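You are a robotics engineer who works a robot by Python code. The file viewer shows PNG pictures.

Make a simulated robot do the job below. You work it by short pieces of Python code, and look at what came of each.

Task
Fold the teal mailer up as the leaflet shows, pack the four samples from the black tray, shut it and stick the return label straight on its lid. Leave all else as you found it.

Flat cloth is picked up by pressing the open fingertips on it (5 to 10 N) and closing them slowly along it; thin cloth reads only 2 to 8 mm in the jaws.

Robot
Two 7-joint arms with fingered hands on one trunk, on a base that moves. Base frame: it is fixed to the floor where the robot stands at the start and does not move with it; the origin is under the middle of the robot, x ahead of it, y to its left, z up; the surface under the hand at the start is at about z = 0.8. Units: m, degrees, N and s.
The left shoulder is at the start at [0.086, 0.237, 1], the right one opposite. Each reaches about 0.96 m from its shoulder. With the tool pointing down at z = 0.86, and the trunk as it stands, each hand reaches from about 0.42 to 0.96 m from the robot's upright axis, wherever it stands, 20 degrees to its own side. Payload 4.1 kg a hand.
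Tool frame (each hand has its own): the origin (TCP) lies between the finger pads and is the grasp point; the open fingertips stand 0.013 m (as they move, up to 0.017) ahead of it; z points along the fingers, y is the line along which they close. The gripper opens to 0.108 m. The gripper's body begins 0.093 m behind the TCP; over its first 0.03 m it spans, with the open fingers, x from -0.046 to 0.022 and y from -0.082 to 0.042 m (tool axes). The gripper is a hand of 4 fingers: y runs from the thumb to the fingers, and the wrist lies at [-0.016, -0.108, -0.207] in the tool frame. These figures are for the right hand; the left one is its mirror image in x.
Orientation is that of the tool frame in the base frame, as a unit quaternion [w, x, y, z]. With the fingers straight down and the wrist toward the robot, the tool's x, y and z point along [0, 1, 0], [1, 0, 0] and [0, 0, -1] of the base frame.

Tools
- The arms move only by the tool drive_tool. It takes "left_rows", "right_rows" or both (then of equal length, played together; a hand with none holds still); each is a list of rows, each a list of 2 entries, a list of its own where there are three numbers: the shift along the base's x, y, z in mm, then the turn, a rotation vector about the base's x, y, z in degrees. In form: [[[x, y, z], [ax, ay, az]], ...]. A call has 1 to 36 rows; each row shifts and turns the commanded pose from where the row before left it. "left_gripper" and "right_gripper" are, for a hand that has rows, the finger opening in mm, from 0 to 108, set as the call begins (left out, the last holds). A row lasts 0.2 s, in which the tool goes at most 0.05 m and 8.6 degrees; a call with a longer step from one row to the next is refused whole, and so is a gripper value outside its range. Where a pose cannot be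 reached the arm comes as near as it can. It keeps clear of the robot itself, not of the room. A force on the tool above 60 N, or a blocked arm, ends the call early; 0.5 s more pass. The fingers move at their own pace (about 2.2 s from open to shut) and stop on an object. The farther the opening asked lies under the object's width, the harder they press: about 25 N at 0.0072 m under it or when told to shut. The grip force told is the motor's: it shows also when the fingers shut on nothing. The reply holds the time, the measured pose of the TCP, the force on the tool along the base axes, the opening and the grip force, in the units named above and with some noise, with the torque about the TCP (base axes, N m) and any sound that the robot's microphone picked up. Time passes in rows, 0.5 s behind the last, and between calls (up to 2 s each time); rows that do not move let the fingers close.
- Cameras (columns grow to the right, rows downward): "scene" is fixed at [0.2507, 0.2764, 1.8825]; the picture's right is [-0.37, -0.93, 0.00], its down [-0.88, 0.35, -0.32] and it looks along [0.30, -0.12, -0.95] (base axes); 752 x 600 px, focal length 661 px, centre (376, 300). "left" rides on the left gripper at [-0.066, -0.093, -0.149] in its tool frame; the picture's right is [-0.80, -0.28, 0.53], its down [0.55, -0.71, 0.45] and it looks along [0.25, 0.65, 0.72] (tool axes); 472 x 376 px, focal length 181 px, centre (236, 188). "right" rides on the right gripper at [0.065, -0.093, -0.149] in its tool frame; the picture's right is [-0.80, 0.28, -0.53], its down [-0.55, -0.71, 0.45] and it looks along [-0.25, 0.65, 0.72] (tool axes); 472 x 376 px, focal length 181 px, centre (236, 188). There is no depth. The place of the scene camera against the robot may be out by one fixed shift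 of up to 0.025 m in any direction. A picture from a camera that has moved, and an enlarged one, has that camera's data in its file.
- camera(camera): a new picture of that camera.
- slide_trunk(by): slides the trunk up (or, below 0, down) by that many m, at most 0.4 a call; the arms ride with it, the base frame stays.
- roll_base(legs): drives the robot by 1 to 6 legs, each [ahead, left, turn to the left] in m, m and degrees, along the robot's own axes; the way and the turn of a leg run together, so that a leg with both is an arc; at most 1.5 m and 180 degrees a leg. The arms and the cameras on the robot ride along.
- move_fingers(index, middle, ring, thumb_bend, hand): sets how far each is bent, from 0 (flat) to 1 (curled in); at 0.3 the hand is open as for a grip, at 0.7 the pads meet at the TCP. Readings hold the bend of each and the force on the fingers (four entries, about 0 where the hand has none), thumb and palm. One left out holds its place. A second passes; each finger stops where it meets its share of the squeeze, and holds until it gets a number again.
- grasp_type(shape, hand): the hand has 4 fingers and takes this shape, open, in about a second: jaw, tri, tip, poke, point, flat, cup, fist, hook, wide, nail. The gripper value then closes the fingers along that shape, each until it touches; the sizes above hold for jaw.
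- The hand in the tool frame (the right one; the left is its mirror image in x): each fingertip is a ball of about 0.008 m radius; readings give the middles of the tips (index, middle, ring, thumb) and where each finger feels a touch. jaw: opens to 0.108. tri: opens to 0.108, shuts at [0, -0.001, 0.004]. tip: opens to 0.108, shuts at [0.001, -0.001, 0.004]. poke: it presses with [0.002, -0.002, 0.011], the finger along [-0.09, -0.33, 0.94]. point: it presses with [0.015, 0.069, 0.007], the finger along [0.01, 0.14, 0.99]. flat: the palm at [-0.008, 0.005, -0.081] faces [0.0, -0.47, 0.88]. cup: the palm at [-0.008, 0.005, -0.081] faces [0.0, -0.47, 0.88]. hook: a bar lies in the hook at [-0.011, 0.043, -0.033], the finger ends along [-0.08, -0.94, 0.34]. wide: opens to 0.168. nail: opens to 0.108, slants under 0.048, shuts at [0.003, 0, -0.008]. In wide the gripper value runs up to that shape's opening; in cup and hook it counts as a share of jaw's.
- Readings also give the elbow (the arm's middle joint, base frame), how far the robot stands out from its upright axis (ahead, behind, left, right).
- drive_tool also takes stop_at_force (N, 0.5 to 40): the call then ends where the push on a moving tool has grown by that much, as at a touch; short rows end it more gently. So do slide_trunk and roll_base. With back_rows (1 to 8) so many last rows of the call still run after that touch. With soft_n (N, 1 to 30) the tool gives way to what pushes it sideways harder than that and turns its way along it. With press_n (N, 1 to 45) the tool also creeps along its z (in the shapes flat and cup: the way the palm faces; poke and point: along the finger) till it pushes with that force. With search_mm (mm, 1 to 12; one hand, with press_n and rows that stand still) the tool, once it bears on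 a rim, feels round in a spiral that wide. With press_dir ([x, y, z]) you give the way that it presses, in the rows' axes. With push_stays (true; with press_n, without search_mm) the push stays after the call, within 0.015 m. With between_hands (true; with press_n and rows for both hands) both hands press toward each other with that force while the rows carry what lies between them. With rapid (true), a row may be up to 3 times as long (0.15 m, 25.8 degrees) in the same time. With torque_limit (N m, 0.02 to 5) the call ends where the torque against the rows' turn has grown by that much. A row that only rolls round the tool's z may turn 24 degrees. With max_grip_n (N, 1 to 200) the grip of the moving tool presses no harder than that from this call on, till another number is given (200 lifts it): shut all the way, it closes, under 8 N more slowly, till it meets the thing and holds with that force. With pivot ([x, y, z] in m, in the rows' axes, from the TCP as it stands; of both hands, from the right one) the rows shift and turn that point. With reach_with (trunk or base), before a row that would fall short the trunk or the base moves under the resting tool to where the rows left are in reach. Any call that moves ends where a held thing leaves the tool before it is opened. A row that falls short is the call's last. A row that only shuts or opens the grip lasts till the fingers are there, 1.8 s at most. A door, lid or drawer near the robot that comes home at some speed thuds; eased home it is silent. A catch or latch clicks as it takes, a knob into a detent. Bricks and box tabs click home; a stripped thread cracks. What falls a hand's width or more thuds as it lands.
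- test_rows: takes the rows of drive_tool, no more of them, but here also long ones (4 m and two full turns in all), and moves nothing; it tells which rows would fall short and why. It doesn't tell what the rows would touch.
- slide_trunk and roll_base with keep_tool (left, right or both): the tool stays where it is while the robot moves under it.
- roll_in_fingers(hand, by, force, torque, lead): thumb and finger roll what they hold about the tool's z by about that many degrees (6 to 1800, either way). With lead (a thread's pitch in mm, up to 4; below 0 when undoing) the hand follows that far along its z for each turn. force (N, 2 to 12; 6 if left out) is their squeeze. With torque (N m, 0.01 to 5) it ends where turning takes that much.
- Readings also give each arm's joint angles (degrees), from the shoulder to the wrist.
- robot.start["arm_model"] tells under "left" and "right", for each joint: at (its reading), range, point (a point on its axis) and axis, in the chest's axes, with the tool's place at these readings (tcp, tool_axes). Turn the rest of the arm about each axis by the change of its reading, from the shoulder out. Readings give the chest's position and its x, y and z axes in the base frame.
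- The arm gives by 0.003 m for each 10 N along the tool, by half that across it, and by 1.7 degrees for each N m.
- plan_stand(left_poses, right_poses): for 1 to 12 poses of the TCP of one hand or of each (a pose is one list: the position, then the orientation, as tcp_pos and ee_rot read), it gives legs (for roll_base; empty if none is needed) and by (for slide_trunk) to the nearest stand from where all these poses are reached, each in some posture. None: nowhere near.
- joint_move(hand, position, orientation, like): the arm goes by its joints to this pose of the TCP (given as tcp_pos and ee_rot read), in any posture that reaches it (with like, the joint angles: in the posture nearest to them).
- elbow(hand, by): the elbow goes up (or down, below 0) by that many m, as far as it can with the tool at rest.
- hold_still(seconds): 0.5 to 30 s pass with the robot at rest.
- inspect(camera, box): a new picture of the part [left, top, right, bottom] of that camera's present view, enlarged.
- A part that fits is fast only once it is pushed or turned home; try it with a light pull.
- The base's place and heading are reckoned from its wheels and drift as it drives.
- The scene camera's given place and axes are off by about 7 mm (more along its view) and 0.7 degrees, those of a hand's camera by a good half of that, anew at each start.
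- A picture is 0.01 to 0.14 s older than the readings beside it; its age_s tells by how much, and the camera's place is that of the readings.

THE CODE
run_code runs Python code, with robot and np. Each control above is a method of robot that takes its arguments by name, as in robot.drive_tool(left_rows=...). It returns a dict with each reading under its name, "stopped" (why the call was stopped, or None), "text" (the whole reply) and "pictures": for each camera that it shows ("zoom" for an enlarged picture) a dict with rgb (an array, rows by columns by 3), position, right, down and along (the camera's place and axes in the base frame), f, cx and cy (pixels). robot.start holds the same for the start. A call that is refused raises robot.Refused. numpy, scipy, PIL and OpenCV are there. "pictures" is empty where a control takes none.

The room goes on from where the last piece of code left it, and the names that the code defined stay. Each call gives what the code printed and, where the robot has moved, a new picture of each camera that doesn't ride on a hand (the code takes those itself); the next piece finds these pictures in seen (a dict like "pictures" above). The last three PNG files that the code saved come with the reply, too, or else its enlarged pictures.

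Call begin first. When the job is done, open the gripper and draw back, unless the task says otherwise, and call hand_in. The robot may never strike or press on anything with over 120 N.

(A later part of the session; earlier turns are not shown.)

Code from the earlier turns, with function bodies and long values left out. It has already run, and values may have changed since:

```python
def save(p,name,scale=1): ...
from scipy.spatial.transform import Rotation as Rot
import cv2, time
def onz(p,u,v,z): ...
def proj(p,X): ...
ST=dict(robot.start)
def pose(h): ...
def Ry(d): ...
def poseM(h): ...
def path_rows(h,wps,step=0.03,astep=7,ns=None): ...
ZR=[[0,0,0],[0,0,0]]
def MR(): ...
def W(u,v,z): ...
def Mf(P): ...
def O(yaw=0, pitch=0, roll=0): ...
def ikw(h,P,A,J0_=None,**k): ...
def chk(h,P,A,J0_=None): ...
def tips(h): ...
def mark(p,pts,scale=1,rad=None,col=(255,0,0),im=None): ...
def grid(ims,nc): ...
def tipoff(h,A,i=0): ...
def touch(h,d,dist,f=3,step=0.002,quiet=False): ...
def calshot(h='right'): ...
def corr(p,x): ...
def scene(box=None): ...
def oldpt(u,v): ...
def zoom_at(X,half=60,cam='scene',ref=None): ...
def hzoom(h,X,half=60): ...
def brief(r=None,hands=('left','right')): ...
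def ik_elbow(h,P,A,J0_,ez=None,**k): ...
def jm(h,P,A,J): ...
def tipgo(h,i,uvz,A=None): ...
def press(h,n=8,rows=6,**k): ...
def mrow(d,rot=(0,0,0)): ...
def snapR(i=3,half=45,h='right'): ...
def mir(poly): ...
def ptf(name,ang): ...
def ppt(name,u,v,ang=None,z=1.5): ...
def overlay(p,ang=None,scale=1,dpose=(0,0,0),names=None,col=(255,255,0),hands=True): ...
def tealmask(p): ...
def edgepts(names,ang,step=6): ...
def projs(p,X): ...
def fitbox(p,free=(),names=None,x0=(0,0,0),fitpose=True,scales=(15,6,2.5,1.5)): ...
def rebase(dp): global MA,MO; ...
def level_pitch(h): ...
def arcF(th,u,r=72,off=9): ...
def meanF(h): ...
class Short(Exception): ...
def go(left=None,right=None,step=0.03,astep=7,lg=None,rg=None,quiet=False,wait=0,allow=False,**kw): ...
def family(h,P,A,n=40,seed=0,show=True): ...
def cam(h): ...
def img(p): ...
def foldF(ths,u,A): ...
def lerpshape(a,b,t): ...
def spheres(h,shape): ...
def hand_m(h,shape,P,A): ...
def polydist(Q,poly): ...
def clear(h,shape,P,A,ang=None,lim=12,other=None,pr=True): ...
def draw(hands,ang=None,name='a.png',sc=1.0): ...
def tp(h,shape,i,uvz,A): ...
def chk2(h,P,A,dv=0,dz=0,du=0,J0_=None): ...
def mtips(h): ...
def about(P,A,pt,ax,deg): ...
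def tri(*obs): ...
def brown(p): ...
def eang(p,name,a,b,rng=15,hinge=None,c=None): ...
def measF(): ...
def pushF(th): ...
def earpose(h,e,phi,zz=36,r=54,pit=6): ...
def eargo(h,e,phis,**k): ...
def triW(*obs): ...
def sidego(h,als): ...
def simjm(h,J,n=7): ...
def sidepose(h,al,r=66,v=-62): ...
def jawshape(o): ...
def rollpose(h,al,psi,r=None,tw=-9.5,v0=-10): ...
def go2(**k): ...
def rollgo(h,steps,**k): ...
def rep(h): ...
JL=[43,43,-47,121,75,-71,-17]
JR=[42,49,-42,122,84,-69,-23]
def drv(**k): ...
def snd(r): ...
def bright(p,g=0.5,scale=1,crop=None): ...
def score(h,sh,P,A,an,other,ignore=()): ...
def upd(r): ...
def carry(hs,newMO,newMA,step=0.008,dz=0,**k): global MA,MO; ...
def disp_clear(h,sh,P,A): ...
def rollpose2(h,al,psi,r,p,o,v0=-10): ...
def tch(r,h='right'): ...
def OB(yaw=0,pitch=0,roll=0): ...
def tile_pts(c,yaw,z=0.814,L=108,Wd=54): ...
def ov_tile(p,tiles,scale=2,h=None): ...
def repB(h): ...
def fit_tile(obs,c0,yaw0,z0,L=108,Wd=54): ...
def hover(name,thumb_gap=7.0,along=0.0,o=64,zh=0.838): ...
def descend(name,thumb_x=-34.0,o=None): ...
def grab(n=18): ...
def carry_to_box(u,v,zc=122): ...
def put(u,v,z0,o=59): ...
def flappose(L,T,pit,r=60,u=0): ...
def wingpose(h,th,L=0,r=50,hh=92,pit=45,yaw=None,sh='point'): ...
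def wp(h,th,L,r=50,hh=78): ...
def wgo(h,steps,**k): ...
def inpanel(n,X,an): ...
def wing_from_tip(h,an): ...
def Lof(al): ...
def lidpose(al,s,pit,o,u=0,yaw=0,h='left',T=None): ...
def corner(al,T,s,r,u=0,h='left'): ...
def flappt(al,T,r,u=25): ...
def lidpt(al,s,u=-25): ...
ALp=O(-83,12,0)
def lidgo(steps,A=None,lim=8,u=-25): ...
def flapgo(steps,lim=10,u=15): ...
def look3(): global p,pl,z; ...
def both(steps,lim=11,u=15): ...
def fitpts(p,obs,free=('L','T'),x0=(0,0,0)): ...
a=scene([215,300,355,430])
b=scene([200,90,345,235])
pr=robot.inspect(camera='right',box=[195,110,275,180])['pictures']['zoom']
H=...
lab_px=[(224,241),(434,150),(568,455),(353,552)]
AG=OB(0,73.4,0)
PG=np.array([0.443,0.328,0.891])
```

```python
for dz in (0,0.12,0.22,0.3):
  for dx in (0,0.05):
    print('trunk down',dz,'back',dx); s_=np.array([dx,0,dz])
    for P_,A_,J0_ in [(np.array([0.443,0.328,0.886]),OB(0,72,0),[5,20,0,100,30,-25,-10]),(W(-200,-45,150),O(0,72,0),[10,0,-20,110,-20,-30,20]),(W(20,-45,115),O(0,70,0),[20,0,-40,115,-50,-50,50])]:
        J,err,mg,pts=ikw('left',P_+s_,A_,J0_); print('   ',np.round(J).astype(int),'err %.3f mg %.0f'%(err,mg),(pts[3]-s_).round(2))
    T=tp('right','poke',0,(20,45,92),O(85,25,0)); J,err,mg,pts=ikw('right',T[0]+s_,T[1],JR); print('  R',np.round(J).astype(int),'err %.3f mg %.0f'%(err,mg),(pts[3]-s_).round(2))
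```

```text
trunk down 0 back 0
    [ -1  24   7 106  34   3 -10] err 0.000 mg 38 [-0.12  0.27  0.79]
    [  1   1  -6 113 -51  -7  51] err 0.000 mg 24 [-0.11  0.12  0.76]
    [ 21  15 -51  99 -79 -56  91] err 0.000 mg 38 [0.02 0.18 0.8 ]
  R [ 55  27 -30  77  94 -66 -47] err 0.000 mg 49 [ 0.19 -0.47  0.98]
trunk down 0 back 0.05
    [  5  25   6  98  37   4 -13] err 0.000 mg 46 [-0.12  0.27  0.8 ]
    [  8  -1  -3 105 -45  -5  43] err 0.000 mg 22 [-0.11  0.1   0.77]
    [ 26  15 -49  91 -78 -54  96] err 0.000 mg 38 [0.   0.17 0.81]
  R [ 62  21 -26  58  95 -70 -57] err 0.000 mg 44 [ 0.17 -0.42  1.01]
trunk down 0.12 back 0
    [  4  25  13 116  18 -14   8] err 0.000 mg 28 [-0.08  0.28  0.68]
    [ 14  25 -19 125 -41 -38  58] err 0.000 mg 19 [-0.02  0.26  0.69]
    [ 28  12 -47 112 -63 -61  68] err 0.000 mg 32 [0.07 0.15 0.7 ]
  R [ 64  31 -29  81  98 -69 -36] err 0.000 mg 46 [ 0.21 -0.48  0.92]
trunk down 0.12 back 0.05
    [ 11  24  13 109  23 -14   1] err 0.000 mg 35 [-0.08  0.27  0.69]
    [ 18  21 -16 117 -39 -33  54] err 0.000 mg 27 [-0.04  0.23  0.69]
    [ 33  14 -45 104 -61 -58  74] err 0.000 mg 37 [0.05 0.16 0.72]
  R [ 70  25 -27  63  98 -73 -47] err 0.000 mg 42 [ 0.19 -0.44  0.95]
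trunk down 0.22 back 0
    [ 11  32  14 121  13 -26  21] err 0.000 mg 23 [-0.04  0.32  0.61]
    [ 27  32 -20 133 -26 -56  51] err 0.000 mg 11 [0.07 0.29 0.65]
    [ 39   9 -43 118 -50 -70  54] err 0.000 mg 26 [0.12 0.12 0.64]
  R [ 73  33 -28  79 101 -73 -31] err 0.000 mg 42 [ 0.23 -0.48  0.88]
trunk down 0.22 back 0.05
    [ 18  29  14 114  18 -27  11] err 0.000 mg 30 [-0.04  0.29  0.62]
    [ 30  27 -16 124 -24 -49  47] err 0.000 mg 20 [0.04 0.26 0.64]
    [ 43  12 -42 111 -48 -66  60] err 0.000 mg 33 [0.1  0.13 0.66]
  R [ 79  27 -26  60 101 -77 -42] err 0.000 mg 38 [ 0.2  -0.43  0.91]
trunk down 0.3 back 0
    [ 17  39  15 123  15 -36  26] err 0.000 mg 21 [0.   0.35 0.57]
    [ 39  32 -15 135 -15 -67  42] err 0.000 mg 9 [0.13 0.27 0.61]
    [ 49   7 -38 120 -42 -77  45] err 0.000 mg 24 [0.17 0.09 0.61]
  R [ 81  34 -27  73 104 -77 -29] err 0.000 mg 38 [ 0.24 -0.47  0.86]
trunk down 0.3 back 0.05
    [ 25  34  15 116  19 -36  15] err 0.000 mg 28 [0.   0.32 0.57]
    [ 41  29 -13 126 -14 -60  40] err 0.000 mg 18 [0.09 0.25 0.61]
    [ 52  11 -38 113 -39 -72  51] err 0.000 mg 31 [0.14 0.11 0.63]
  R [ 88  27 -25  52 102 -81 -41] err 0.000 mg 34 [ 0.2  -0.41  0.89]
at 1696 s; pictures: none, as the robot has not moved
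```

```python
APr=O(85,25,0)
go2(right=[(W(70,-105,160),O(83,18,-35)),(W(140,-40,190),O(85,22,-15)),(W(190,0,180),APr)],left=[(np.array([0.43,0.10,1.03]),OB(-65,25,0)),(np.array([0.42,0.22,1.03]),OB(-35,42,0))],step=0.025,quiet=True)
upd(robot.grasp_type(shape='jaw',hand='left'))
r=upd(robot.roll_base(legs=[[-0.04,0,0]],keep_tool='both')); brief(r)
r=upd(robot.slide_trunk(by=-0.22,keep_tool='both')); brief(r)
print(ST['chest position'],ST['robot x, y, heading'])
pl1=cam('left'); bright(pl1,0.7,2).save('l.png')
```

```text
L tcp [-327.1  -54.8  229.4] F [-1.1  0.2  0.5] op 0.1056 g 0.1 ff [0.0, 0.0, 0.0, 0.0, 0.0, 0.1] J [17, 65, -3, 117, 76, -34, -1] el [-0.07  0.45  1.  ]
R tcp [187.7   0.9 180.1] F [-0.6  0.2  0.2] op 0.0 g 0.0 ff [0.0, 0.0, 0.0, 0.1, 0.0, 0.0] J [57, 47, -29, 81, 114, -72, -50] el [ 0.12 -0.59  1.05]
L tcp [-326.3  -55.3  231. ] F [-0.5 -0.4  0.3] op 0.1056 g 0.0 ff [0.0, 0.0, 0.0, 0.1, 0.0, 0.0] J [42, 76, -2, 111, 87, -49, 8] el [-0.    0.46  0.9 ]
R tcp [187.4   0.5 181.1] F [-0.7  0.5 -0.2] op 0.0 g 0.0 ff [0.0, 0.0, 0.0, 0.0, 0.0, 0.0] J [78, 50, -26, 72, 118, -83, -38] el [ 0.15 -0.56  0.96]
[-0.2546, -0.1232, 0.9234] [-0.2587, -0.1267, -0.9]
at 1704 s; pictures: scene, l.png
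```

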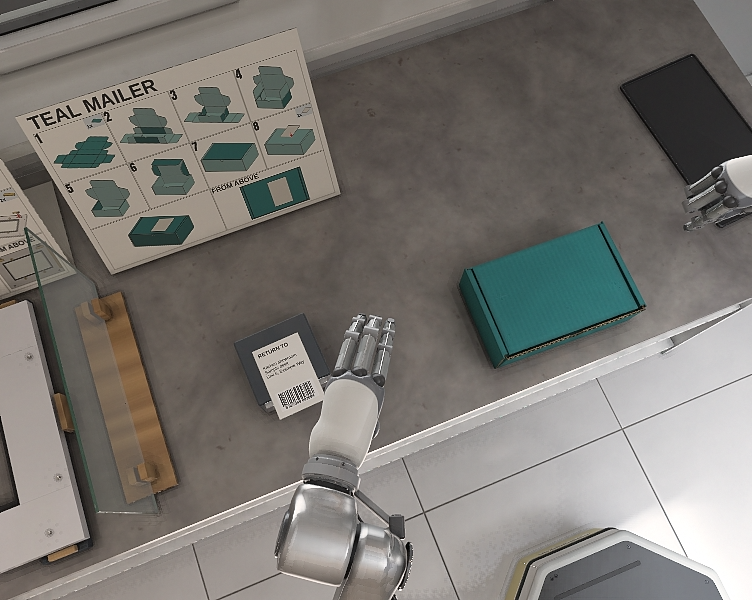

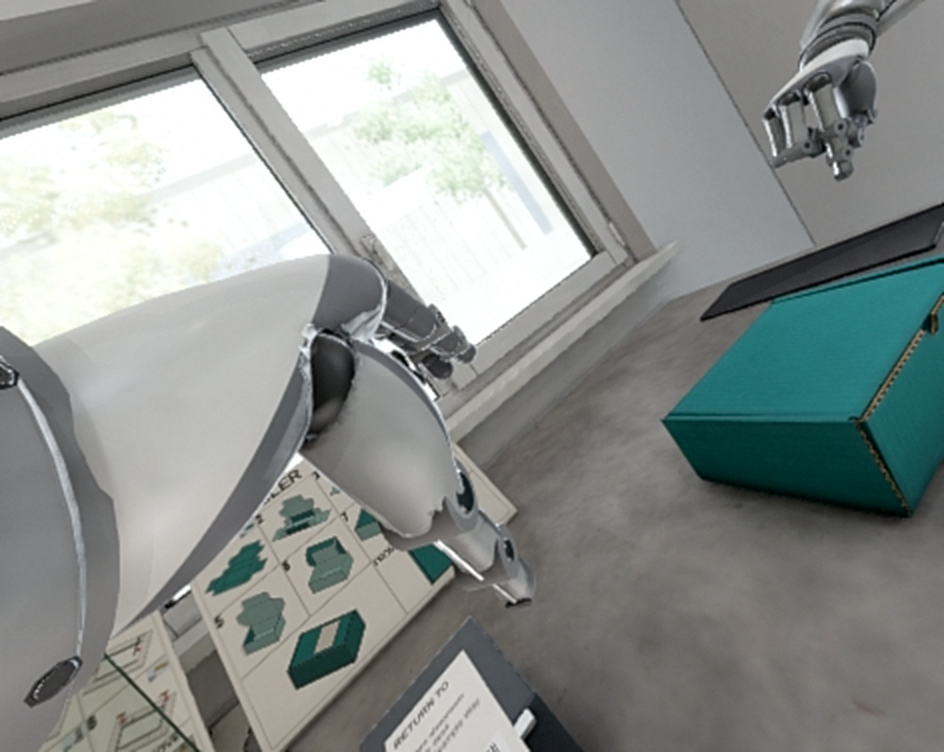

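```python
go2(left=[(np.array([0.38,0.30,0.99]),OB(-12,58,0))],step=0.02,quiet=True,wait=2,lg=50)
print(ST['left_joint angles'],ST['left_elbow'])
r=upd(robot.elbow(hand='left',by=-0.15)); brief(r,('left',))
v1=cam('left'); bright(v1,0.7,2).save('v1.png')
go2(left=[(np.array([0.385,0.33,0.935]),OB(0,68,0))],step=0.015,quiet=True,wait=2)
print(ST['left_joint angles'],ST['left_elbow'])
v2=cam('left'); bright(v2,0.7,2).save('v2.png')
a=scene([215,300,355,430]); save(a,'a.png')
```

```text
[15.3, 61.8, 14.7, 126.7, 40.1, -43.0, 32.1] [-0.0709, 0.4494, 0.7688]
   [[ left hand out of reach, approached as far as the arm can: row 1 ]]
L tcp [-403.5  -96.8  188.8] F [ 0.4  0.1 -0.2] op 0.0492 g 0.1 ff [0.1, 0.0, 0.1, 0.1, 0.1, 0.0] J [29, 39, 27, 128, 45, -67, 8] el [0.03 0.35 0.69]
   >> left hand out of reach, approached as far as the arm can: row 1
[22.5, 24.4, 26.5, 129.1, 28.1, -52.2, 1.1] [-0.0005, 0.27, 0.6176]
at 1710 s; pictures: scene, v1.png, v2.png, a.png
```

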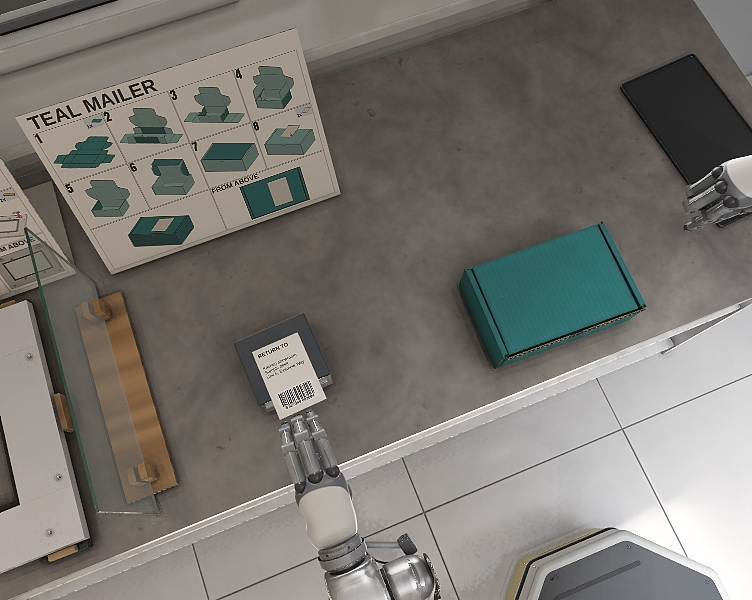

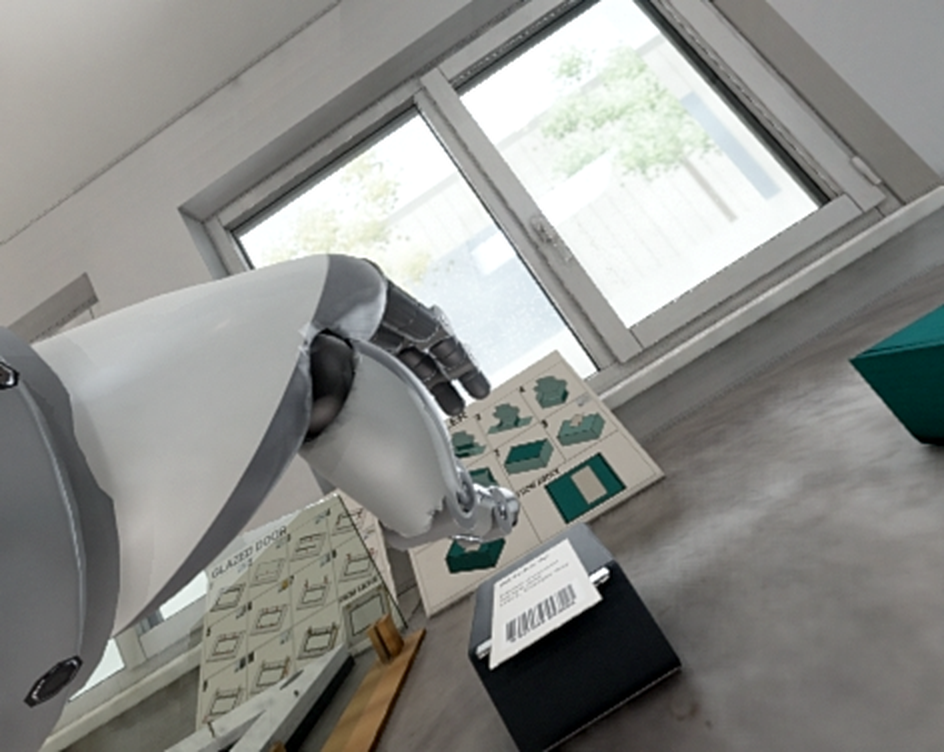

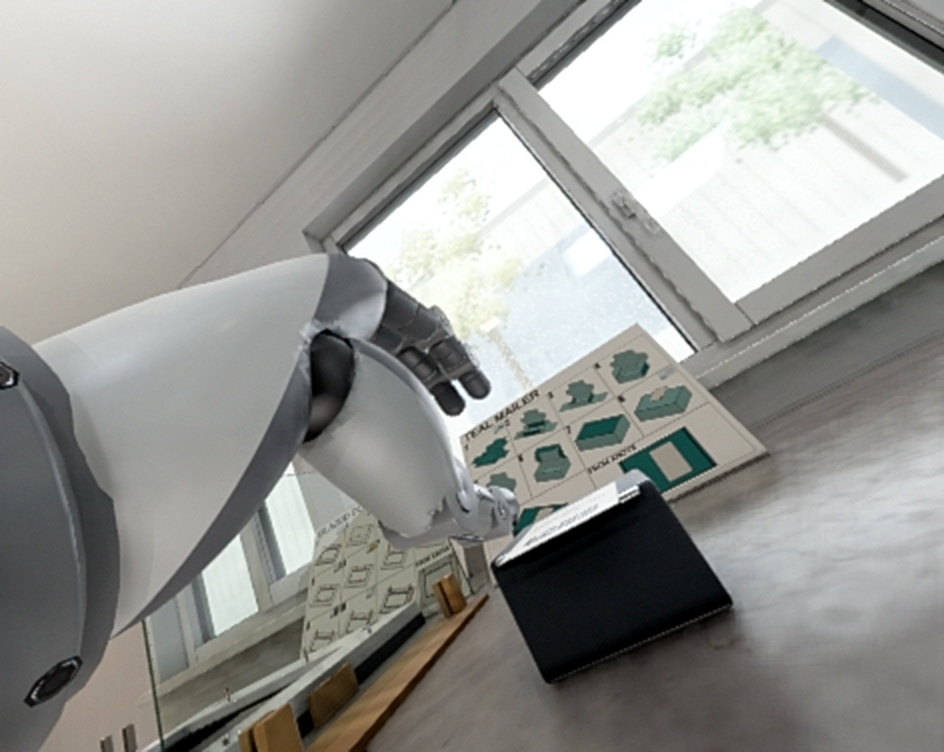

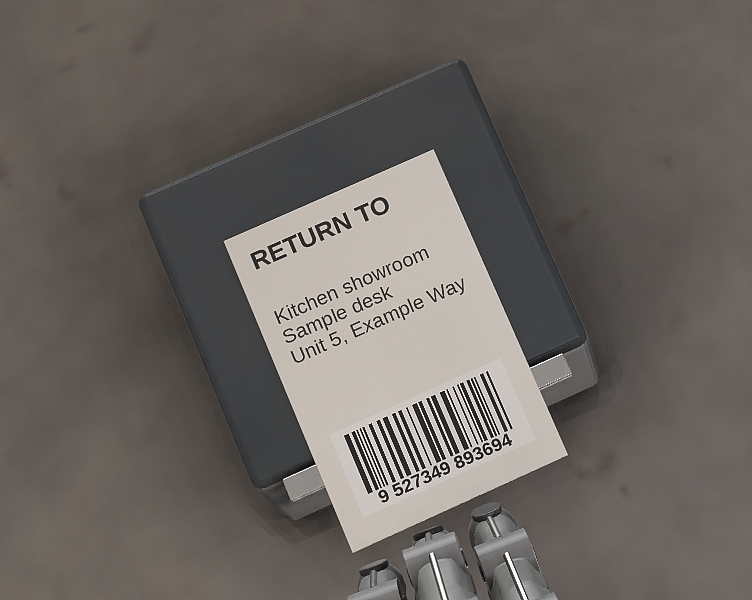

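```python
def triB(*obs):
    X,res=tri(*obs); return W(*X).round(4),res
for nm,pa,p1 in [('FL',lab_px[0],(495,586)),('FR',lab_px[1],(567,540)),('NR',lab_px[2],(602,599)),('NL',lab_px[3],(490,669))]:
    print(nm,triB((a,*pa),(v1,p1[0]/2,p1[1]/2)))
for nm,pa,p1 in [('FR',lab_px[1],(614,482)),('NR',lab_px[2],(620,503)),('NL',lab_px[3],(497,566))]:
    print(nm,triB((a,*pa),(v2,p1[0]/2,p1[1]/2)))
print('disp bottom right',onz(v2,733/2,605/2,0.8).round(4),onz(a,598,386,0.8).round(4),'left',onz(v2,549/2,684/2,0.8).round(4),onz(a,290,521,0.8).round(4))
vz=robot.inspect(camera='left',box=[235,220,345,305])['pictures']['zoom']; bright(vz,0.6,2).save('vz.png')
print(v2['position'],tips('left'))
for t in tips('left'): print(np.array(proj(v2,t))*2, np.array(proj(a,t)))
```

```text
FL (array([0.5434, 0.3717, 0.8743]), [0.0, 0.0])
FR (array([0.5469, 0.2951, 0.875 ]), [0.7, 0.7])
NR (array([0.4335, 0.2889, 0.8741]), [1.2, 1.2])
NL (array([0.4296, 0.3659, 0.8742]), [0.1, 0.1])
FR (array([0.547 , 0.2937, 0.8756]), [2.1, 2.1])
NR (array([0.4336, 0.2876, 0.8741]), [2.5, 2.5])
NL (array([0.4298, 0.3653, 0.8746]), [0.5, 0.5])
disp bottom right [0.4674 0.2666 0.8   ] [0.4662 0.2717 0.8   ] left [0.4612 0.3828 0.8   ] [0.4616 0.3885 0.8   ]
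[0.2149 0.2627 0.9024] [[0.4012 0.3195 0.964 ]
 [0.4022 0.3383 0.9631]
 [0.3989 0.3564 0.9647]
 [0.3762 0.3319 0.9026]]
[469.2568 391.4988] [492.017 540.615]
[444.8037 410.3706] [431.1705 561.6401]
[416.9986 423.983 ] [376.2833 594.5233]
[487.8212 513.103 ] [500.2469 659.0248]
at 1710 s; pictures: vz.png
```

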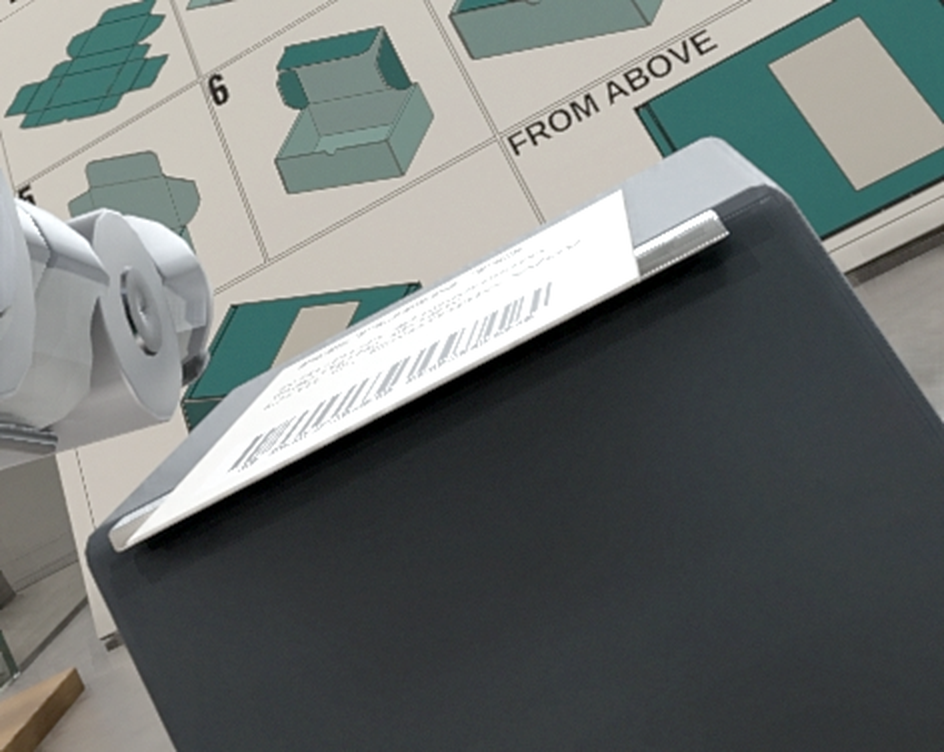

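```python
upd(robot.grasp_type(shape='tri',hand='left'))
AG=OB(3,75,0); PIN=np.array([0.4436,0.3280,0.8745]); PG=PIN-AG@np.array([0,0,0.004])
clear('left',jawshape(40),PG,AG,lim=30)
go2(left=[(PG+[-0.05,-0.002,0.025],AG)],step=0.012,quiet=True,wait=4,lg=40)
go2(left=[(PG+[-0.03,-0.0015,0.003],AG)],step=0.008,quiet=True,wait=2)
print(tips('left'),ST['left_joint angles'],meanF('left'))
v3=cam('left'); vz=robot.inspect(camera='left',box=[190,160,340,280])['pictures']['zoom']; bright(vz,0.6,2).save('vz.png')
a2=scene([215,320,365,450]); save(a2,'a.png')
pr=hzoom('right',PIN,30) ; bright(pr,0.6,1).save('c.png')
```

```text
left {'table:wristtip': -34}
[[0.4222 0.3179 0.9038]
 [0.4198 0.3377 0.9042]
 [0.3485 0.3514 0.8868]
 [0.4057 0.3289 0.8507]] [17.8, 16.3, 24.0, 123.3, 26.7, -33.2, -7.8] [-0.1207  0.2756 -0.15  ]
at 1714 s; pictures: scene, vz.png, a.png, c.png
```

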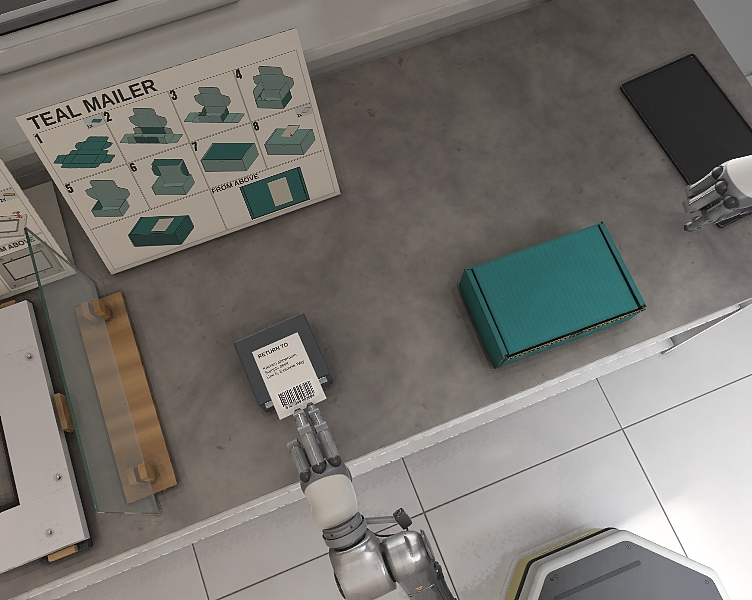

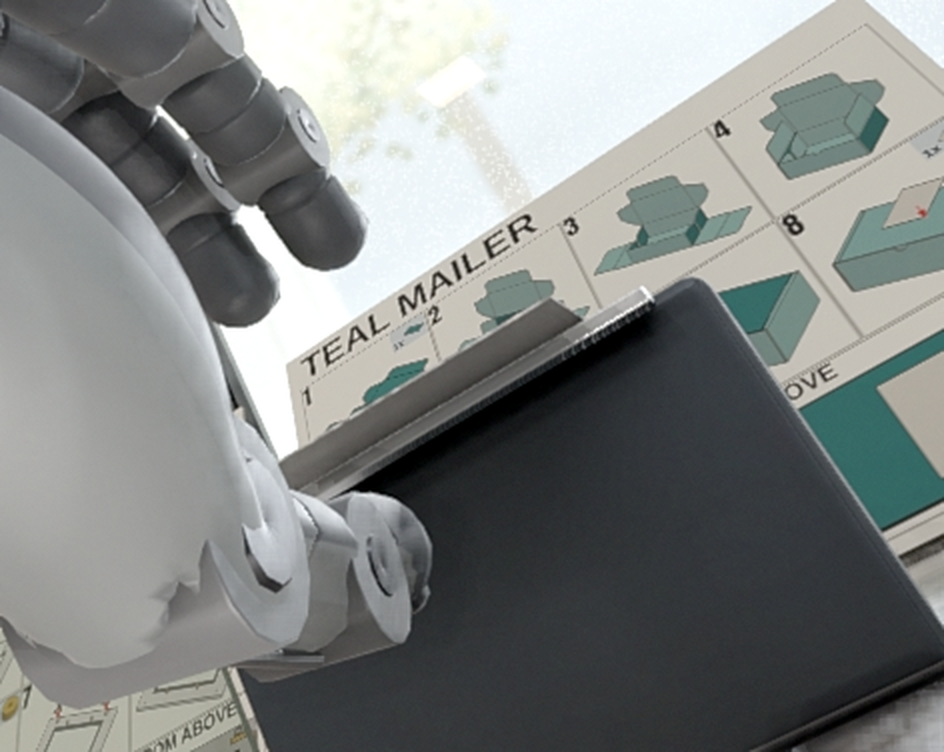

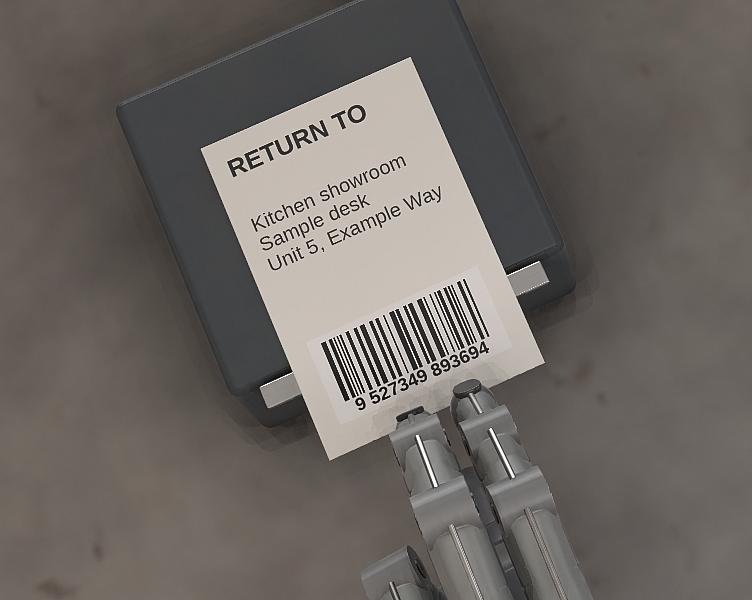

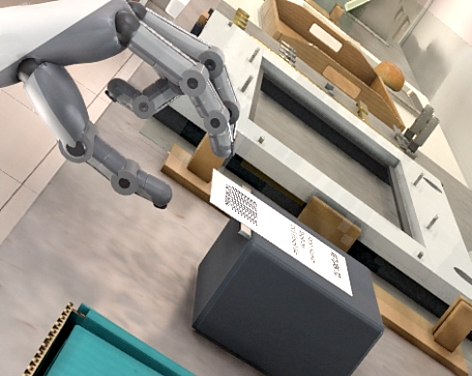

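```python
r=go2(left=[(PG,AG)],step=0.003,quiet=True,wait=1,stop_at_force=2,allow=True); print(r['stopped'])
r=drv(left_rows=[ZR]*5,left_gripper=12)
print(tips('left'),ST['left_opening'],meanF('left'),ST['left_finger forces'])
vz=robot.inspect(camera='left',box=[190,160,340,280])['pictures']['zoom']; bright(vz,0.6,2).save('vz.png')
a2=scene([215,320,365,450]); save(a2,'a.png')
pr=hzoom('right',PIN,22) ; bright(pr,0.6,2).save('c.png')
```

```text
None
[[0.4482 0.3173 0.8871]
 [0.4461 0.336  0.8886]
 [0.3773 0.3491 0.8841]
 [0.4386 0.3257 0.8603]] 0.0117 [0.0776 0.063  0.04  ] [0.1, 0.1, 0.0, 0.0, 0.0, 0.0]
at 1719 s; pictures: scene, vz.png, a.png, c.png
```

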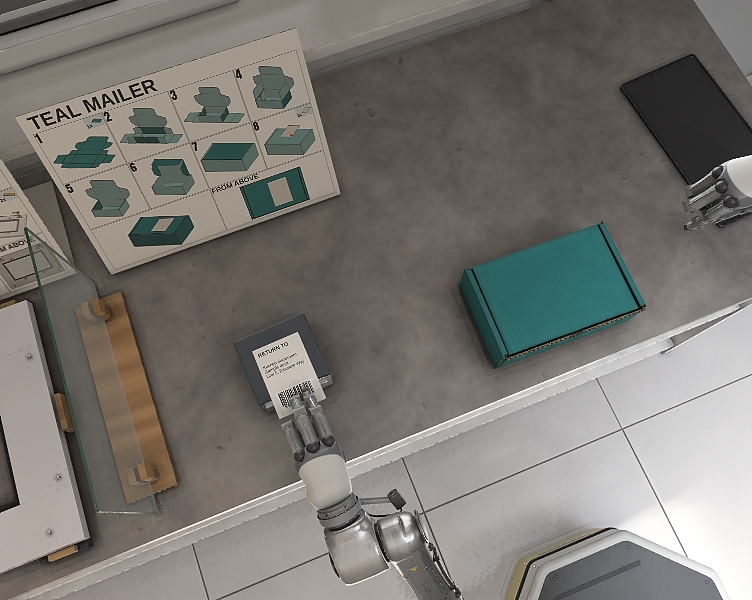

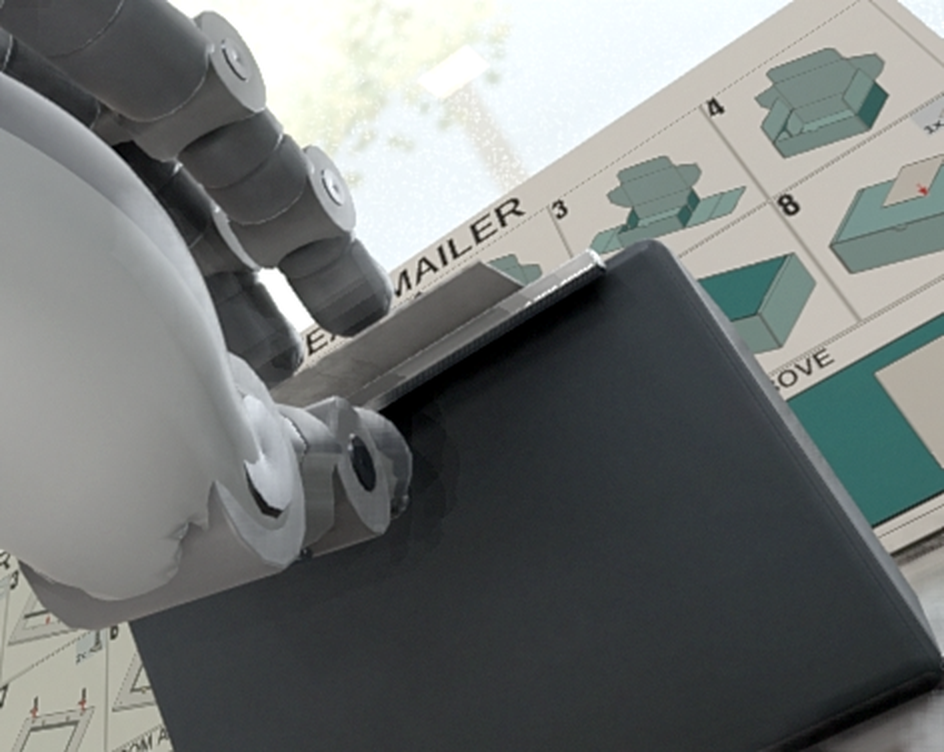

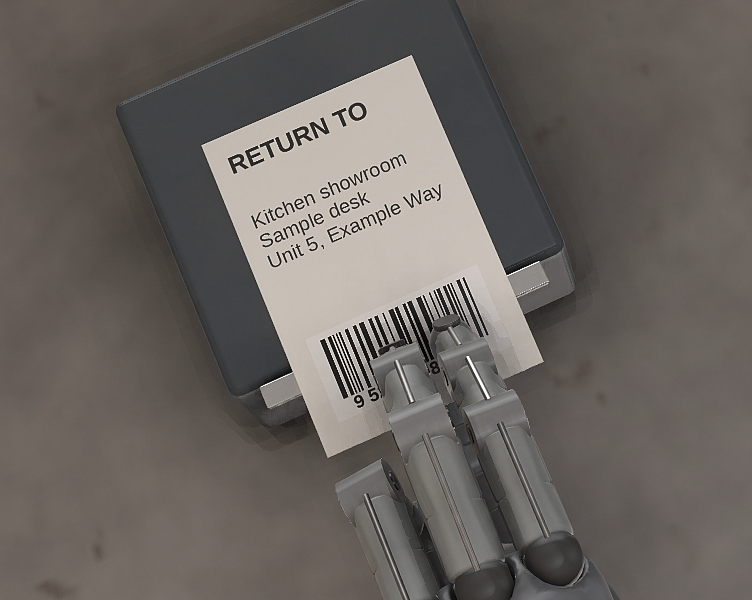

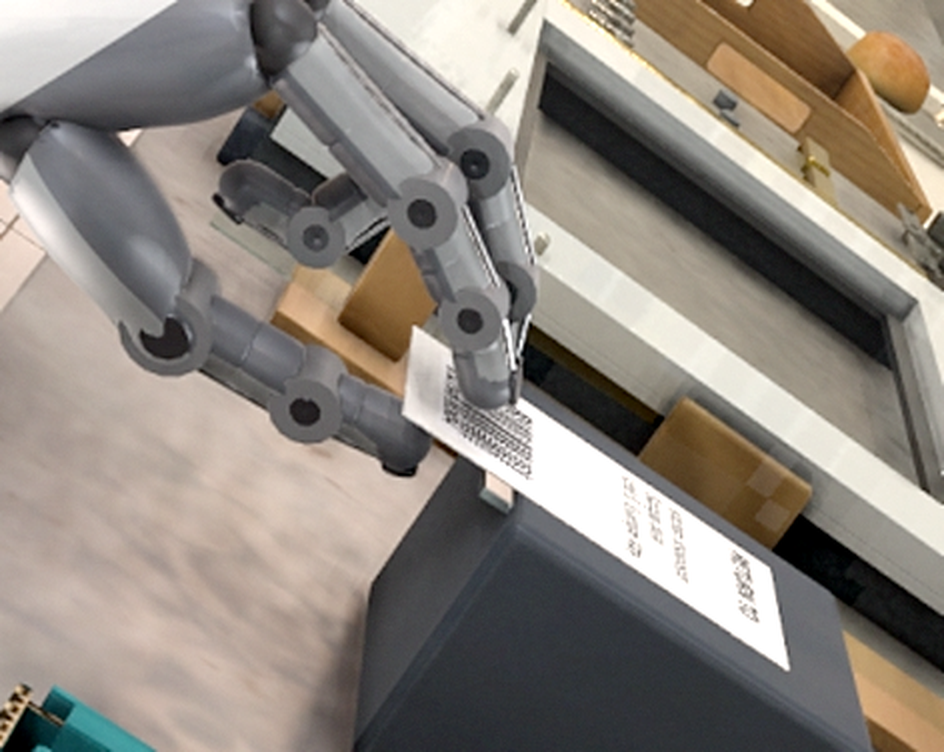

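```python
r=drv(left_rows=[ZR]*8,left_gripper=0,max_grip_n=12)
print(tips('left'),ST['left_fingertips'],ST['left_opening'],ST['left_gripper_force'],meanF('left'),ST['left_finger forces'],ST.get('left_touch'))
vz=robot.inspect(camera='left',box=[190,160,340,280])['pictures']['zoom']; bright(vz,0.6,2).save('vz.png')
a2=scene([215,320,365,450]); save(a2,'a.png')
pr=hzoom('right',PIN,22) ; bright(pr,0.6,2).save('c.png')
```

```text
[[0.4453 0.3176 0.8809]
 [0.443  0.3366 0.882 ]
 [0.3675 0.3493 0.8912]
 [0.4404 0.3255 0.8685]] [[-0.0091, 0.0056, 0.004], [0.01, 0.0064, 0.0025], [0.0267, -0.0038, -0.0721], [-0.0009, -0.0075, 0.0029]] 0.0005 12.1 [0.4404 0.2571 0.85  ] [5.5, 4.7, 0.1, 0.1, 7.9, 0.0] [[-0.0089, -0.0005, 0.0049], [0.0105, 0.0005, 0.0048], None, [-0.0009, -0.0013, 0.0007]]
at 1722 s; pictures: scene, vz.png, a.png, c.png
```

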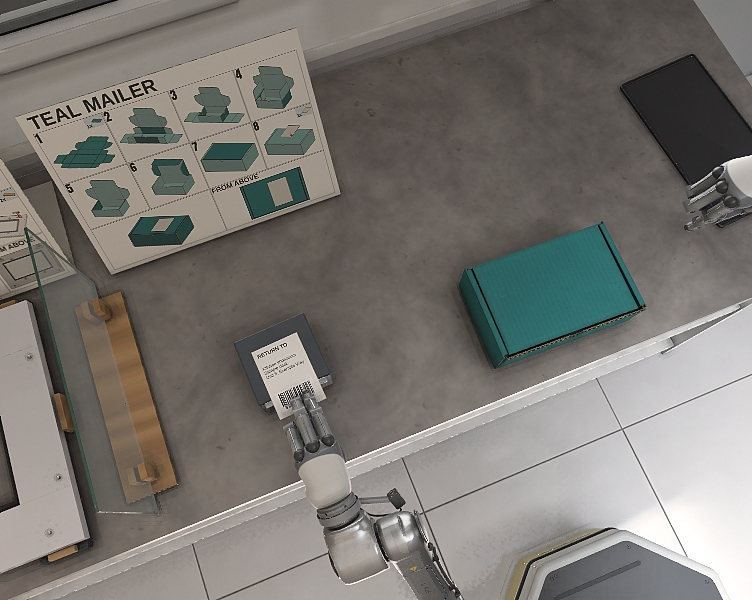

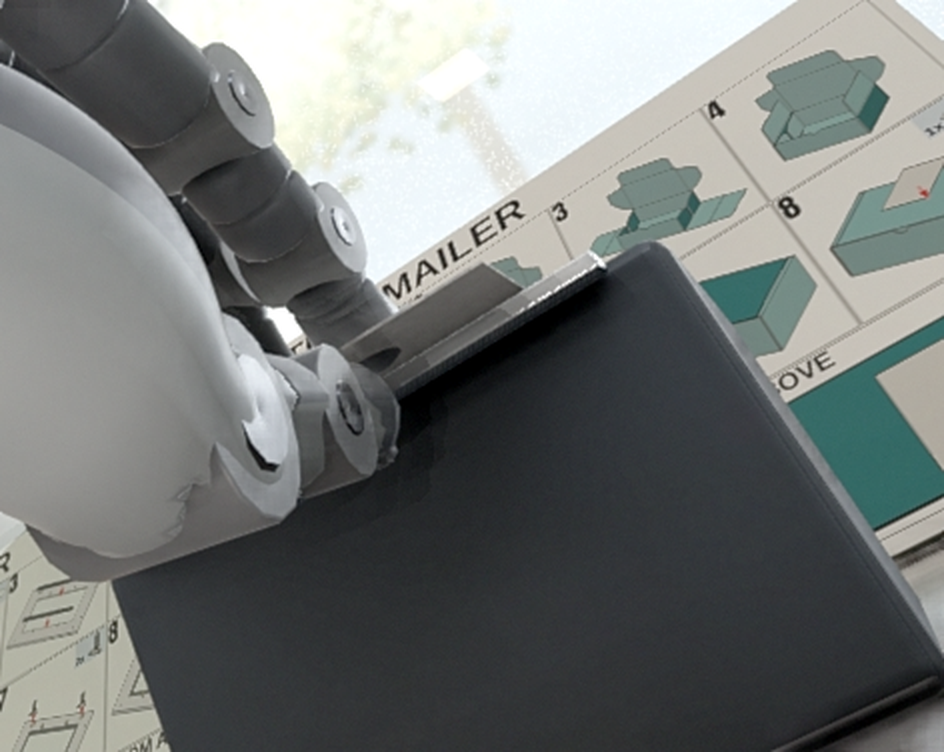

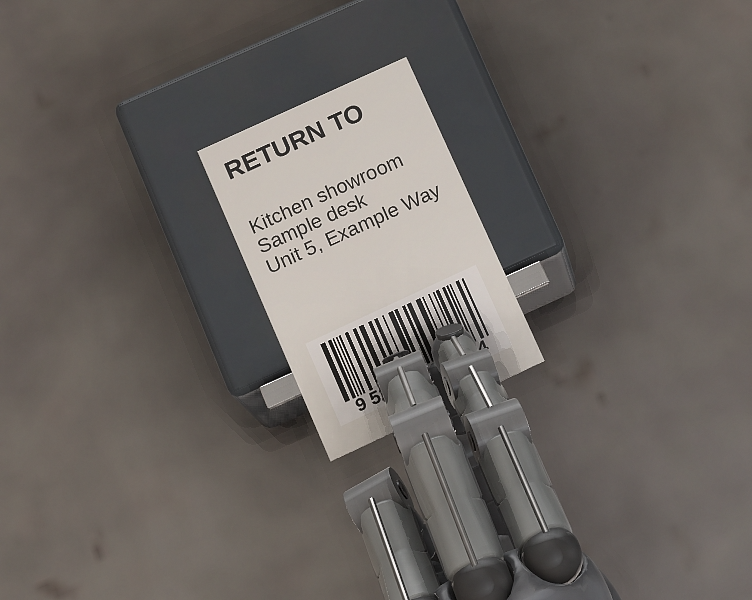

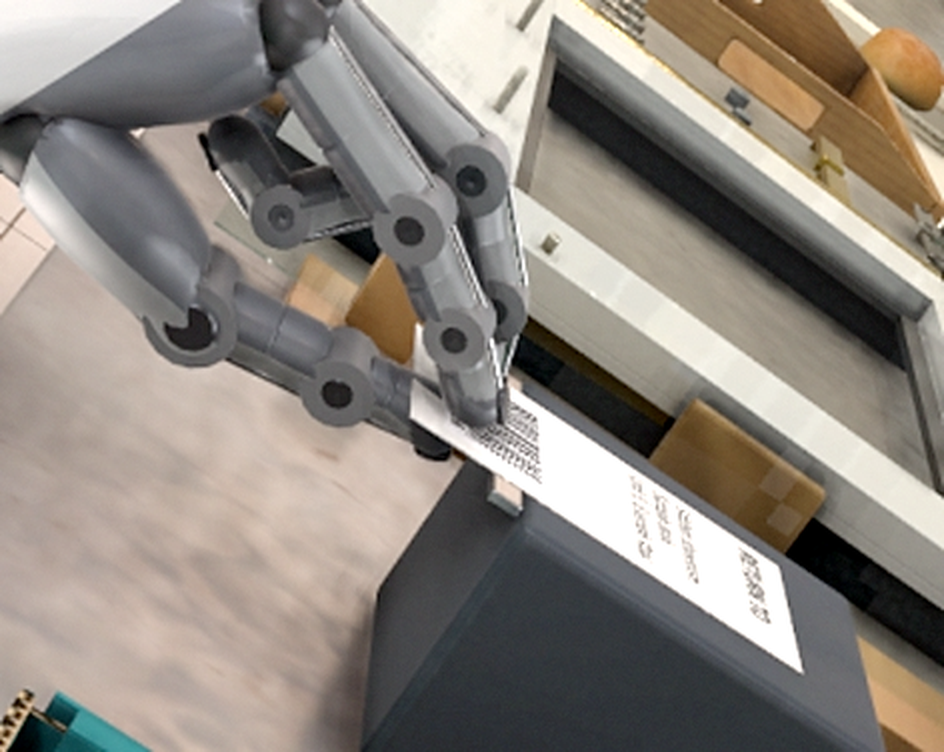

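```python
for dx,dz in [(-0.002,0.004),(-0.004,0.012),(-0.006,0.025),(-0.008,0.045)]:
    r=go2(left=[(PG+[dx,0,dz],AG)],step=0.003,quiet=True,wait=2); print(dz,meanF('left').round(1),ST['left_finger forces'],ST['left_opening'])
    if np.linalg.norm(meanF('left'))>4: break
vz=robot.inspect(camera='left',box=[190,160,340,280])['pictures']['zoom']; bright(vz,0.6,2).save('vz.png')
a2=scene([215,320,365,450]); save(a2,'a.png')
pr=hzoom('right',PIN+[0.03,0,0.02],28) ; bright(pr,0.6,2).save('c.png')
```

```text
0.004 [0.  0.2 0.4] [4.7, 4.0, 0.0, 0.0, 8.6, 0.0] 0.001
0.012 [-0.1  0.2  0.4] [4.3, 4.1, 0.0, 0.1, 8.2, 0.0] 0.0008
0.025 [-0.3  0.1 -0. ] [4.3, 3.7, 0.0, 0.1, 8.0, 0.0] 0.0007
0.045 [-0.1 -0.1 -0. ] [4.3, 3.6, 0.0, 0.1, 7.8, 0.0] 0.0002
at 1729 s; pictures: scene, vz.png, a.png, c.png
```

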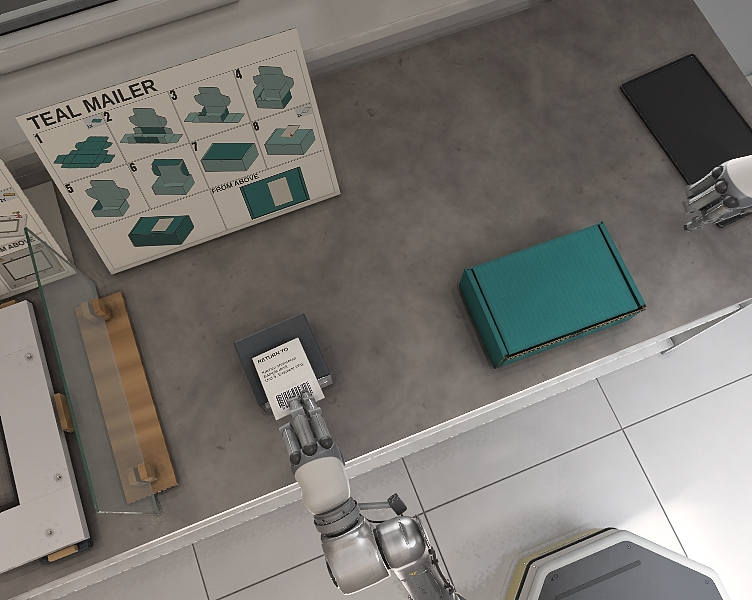

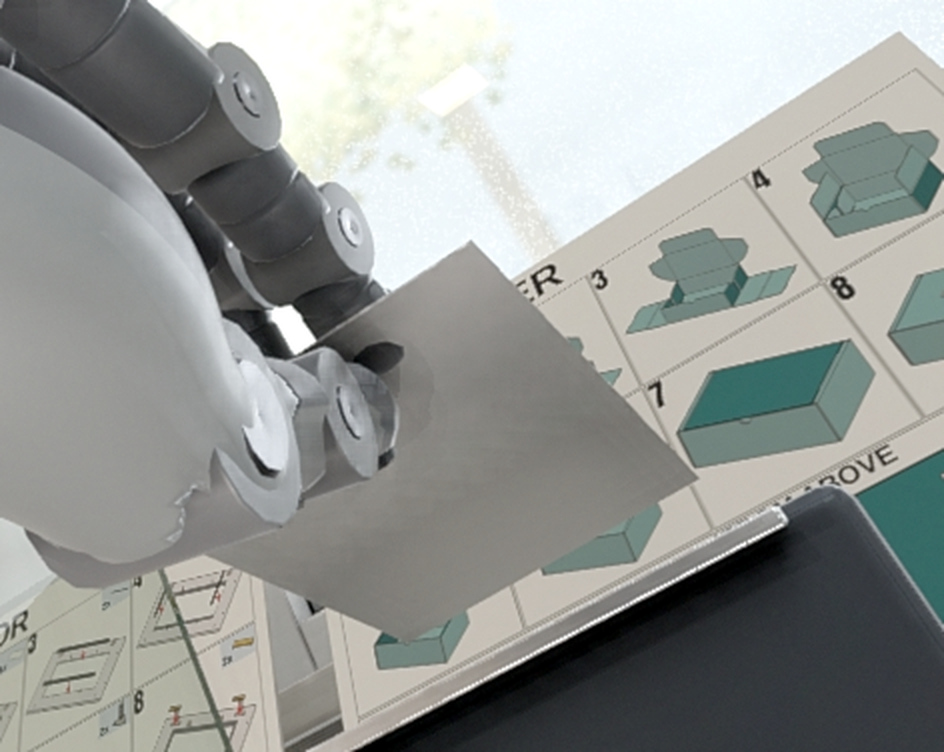

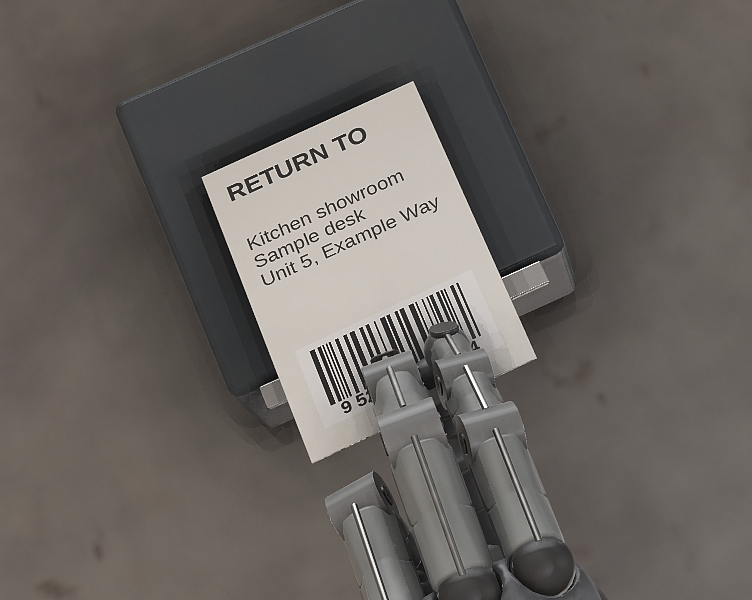

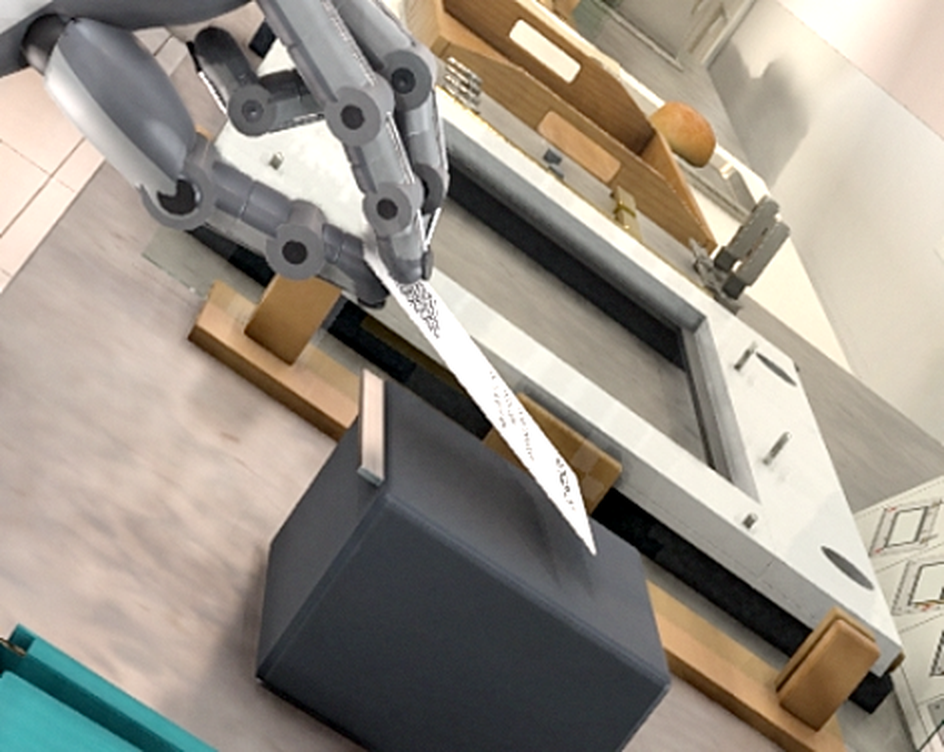

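```python
AP=O(0,72,0)
way=[(PG+[-0.008,0,0.085],AG),(W(-250,-45,165),O(2,73,0)),(W(20,-48,160),AP)]
go2(left=way,step=0.015,astep=3,quiet=True,wait=2)
print(ST['left_joint angles'],ST['left_elbow'],ST['left_finger forces'],ST['left_opening'],ST['robot x, y, heading'])
a2=scene([445,205,665,385]); save(a2,'a.png')
vz=robot.inspect(camera='left',box=[190,160,340,280])['pictures']['zoom']; bright(vz,0.6,2).save('vz.png')
pr=cam('right'); bright(pr,0.6,2).save('c.png')
```

```text
[47.6, 12.7, -41.5, 113.7, -45.2, -70.2, 56.4] [0.1268, 0.1302, 0.6858] [4.8, 3.6, 0.0, 0.0, 8.4, 0.1] 0.0002 [-0.2587, -0.1267, -0.9]
at 1739 s; pictures: scene, a.png, vz.png, c.png
```

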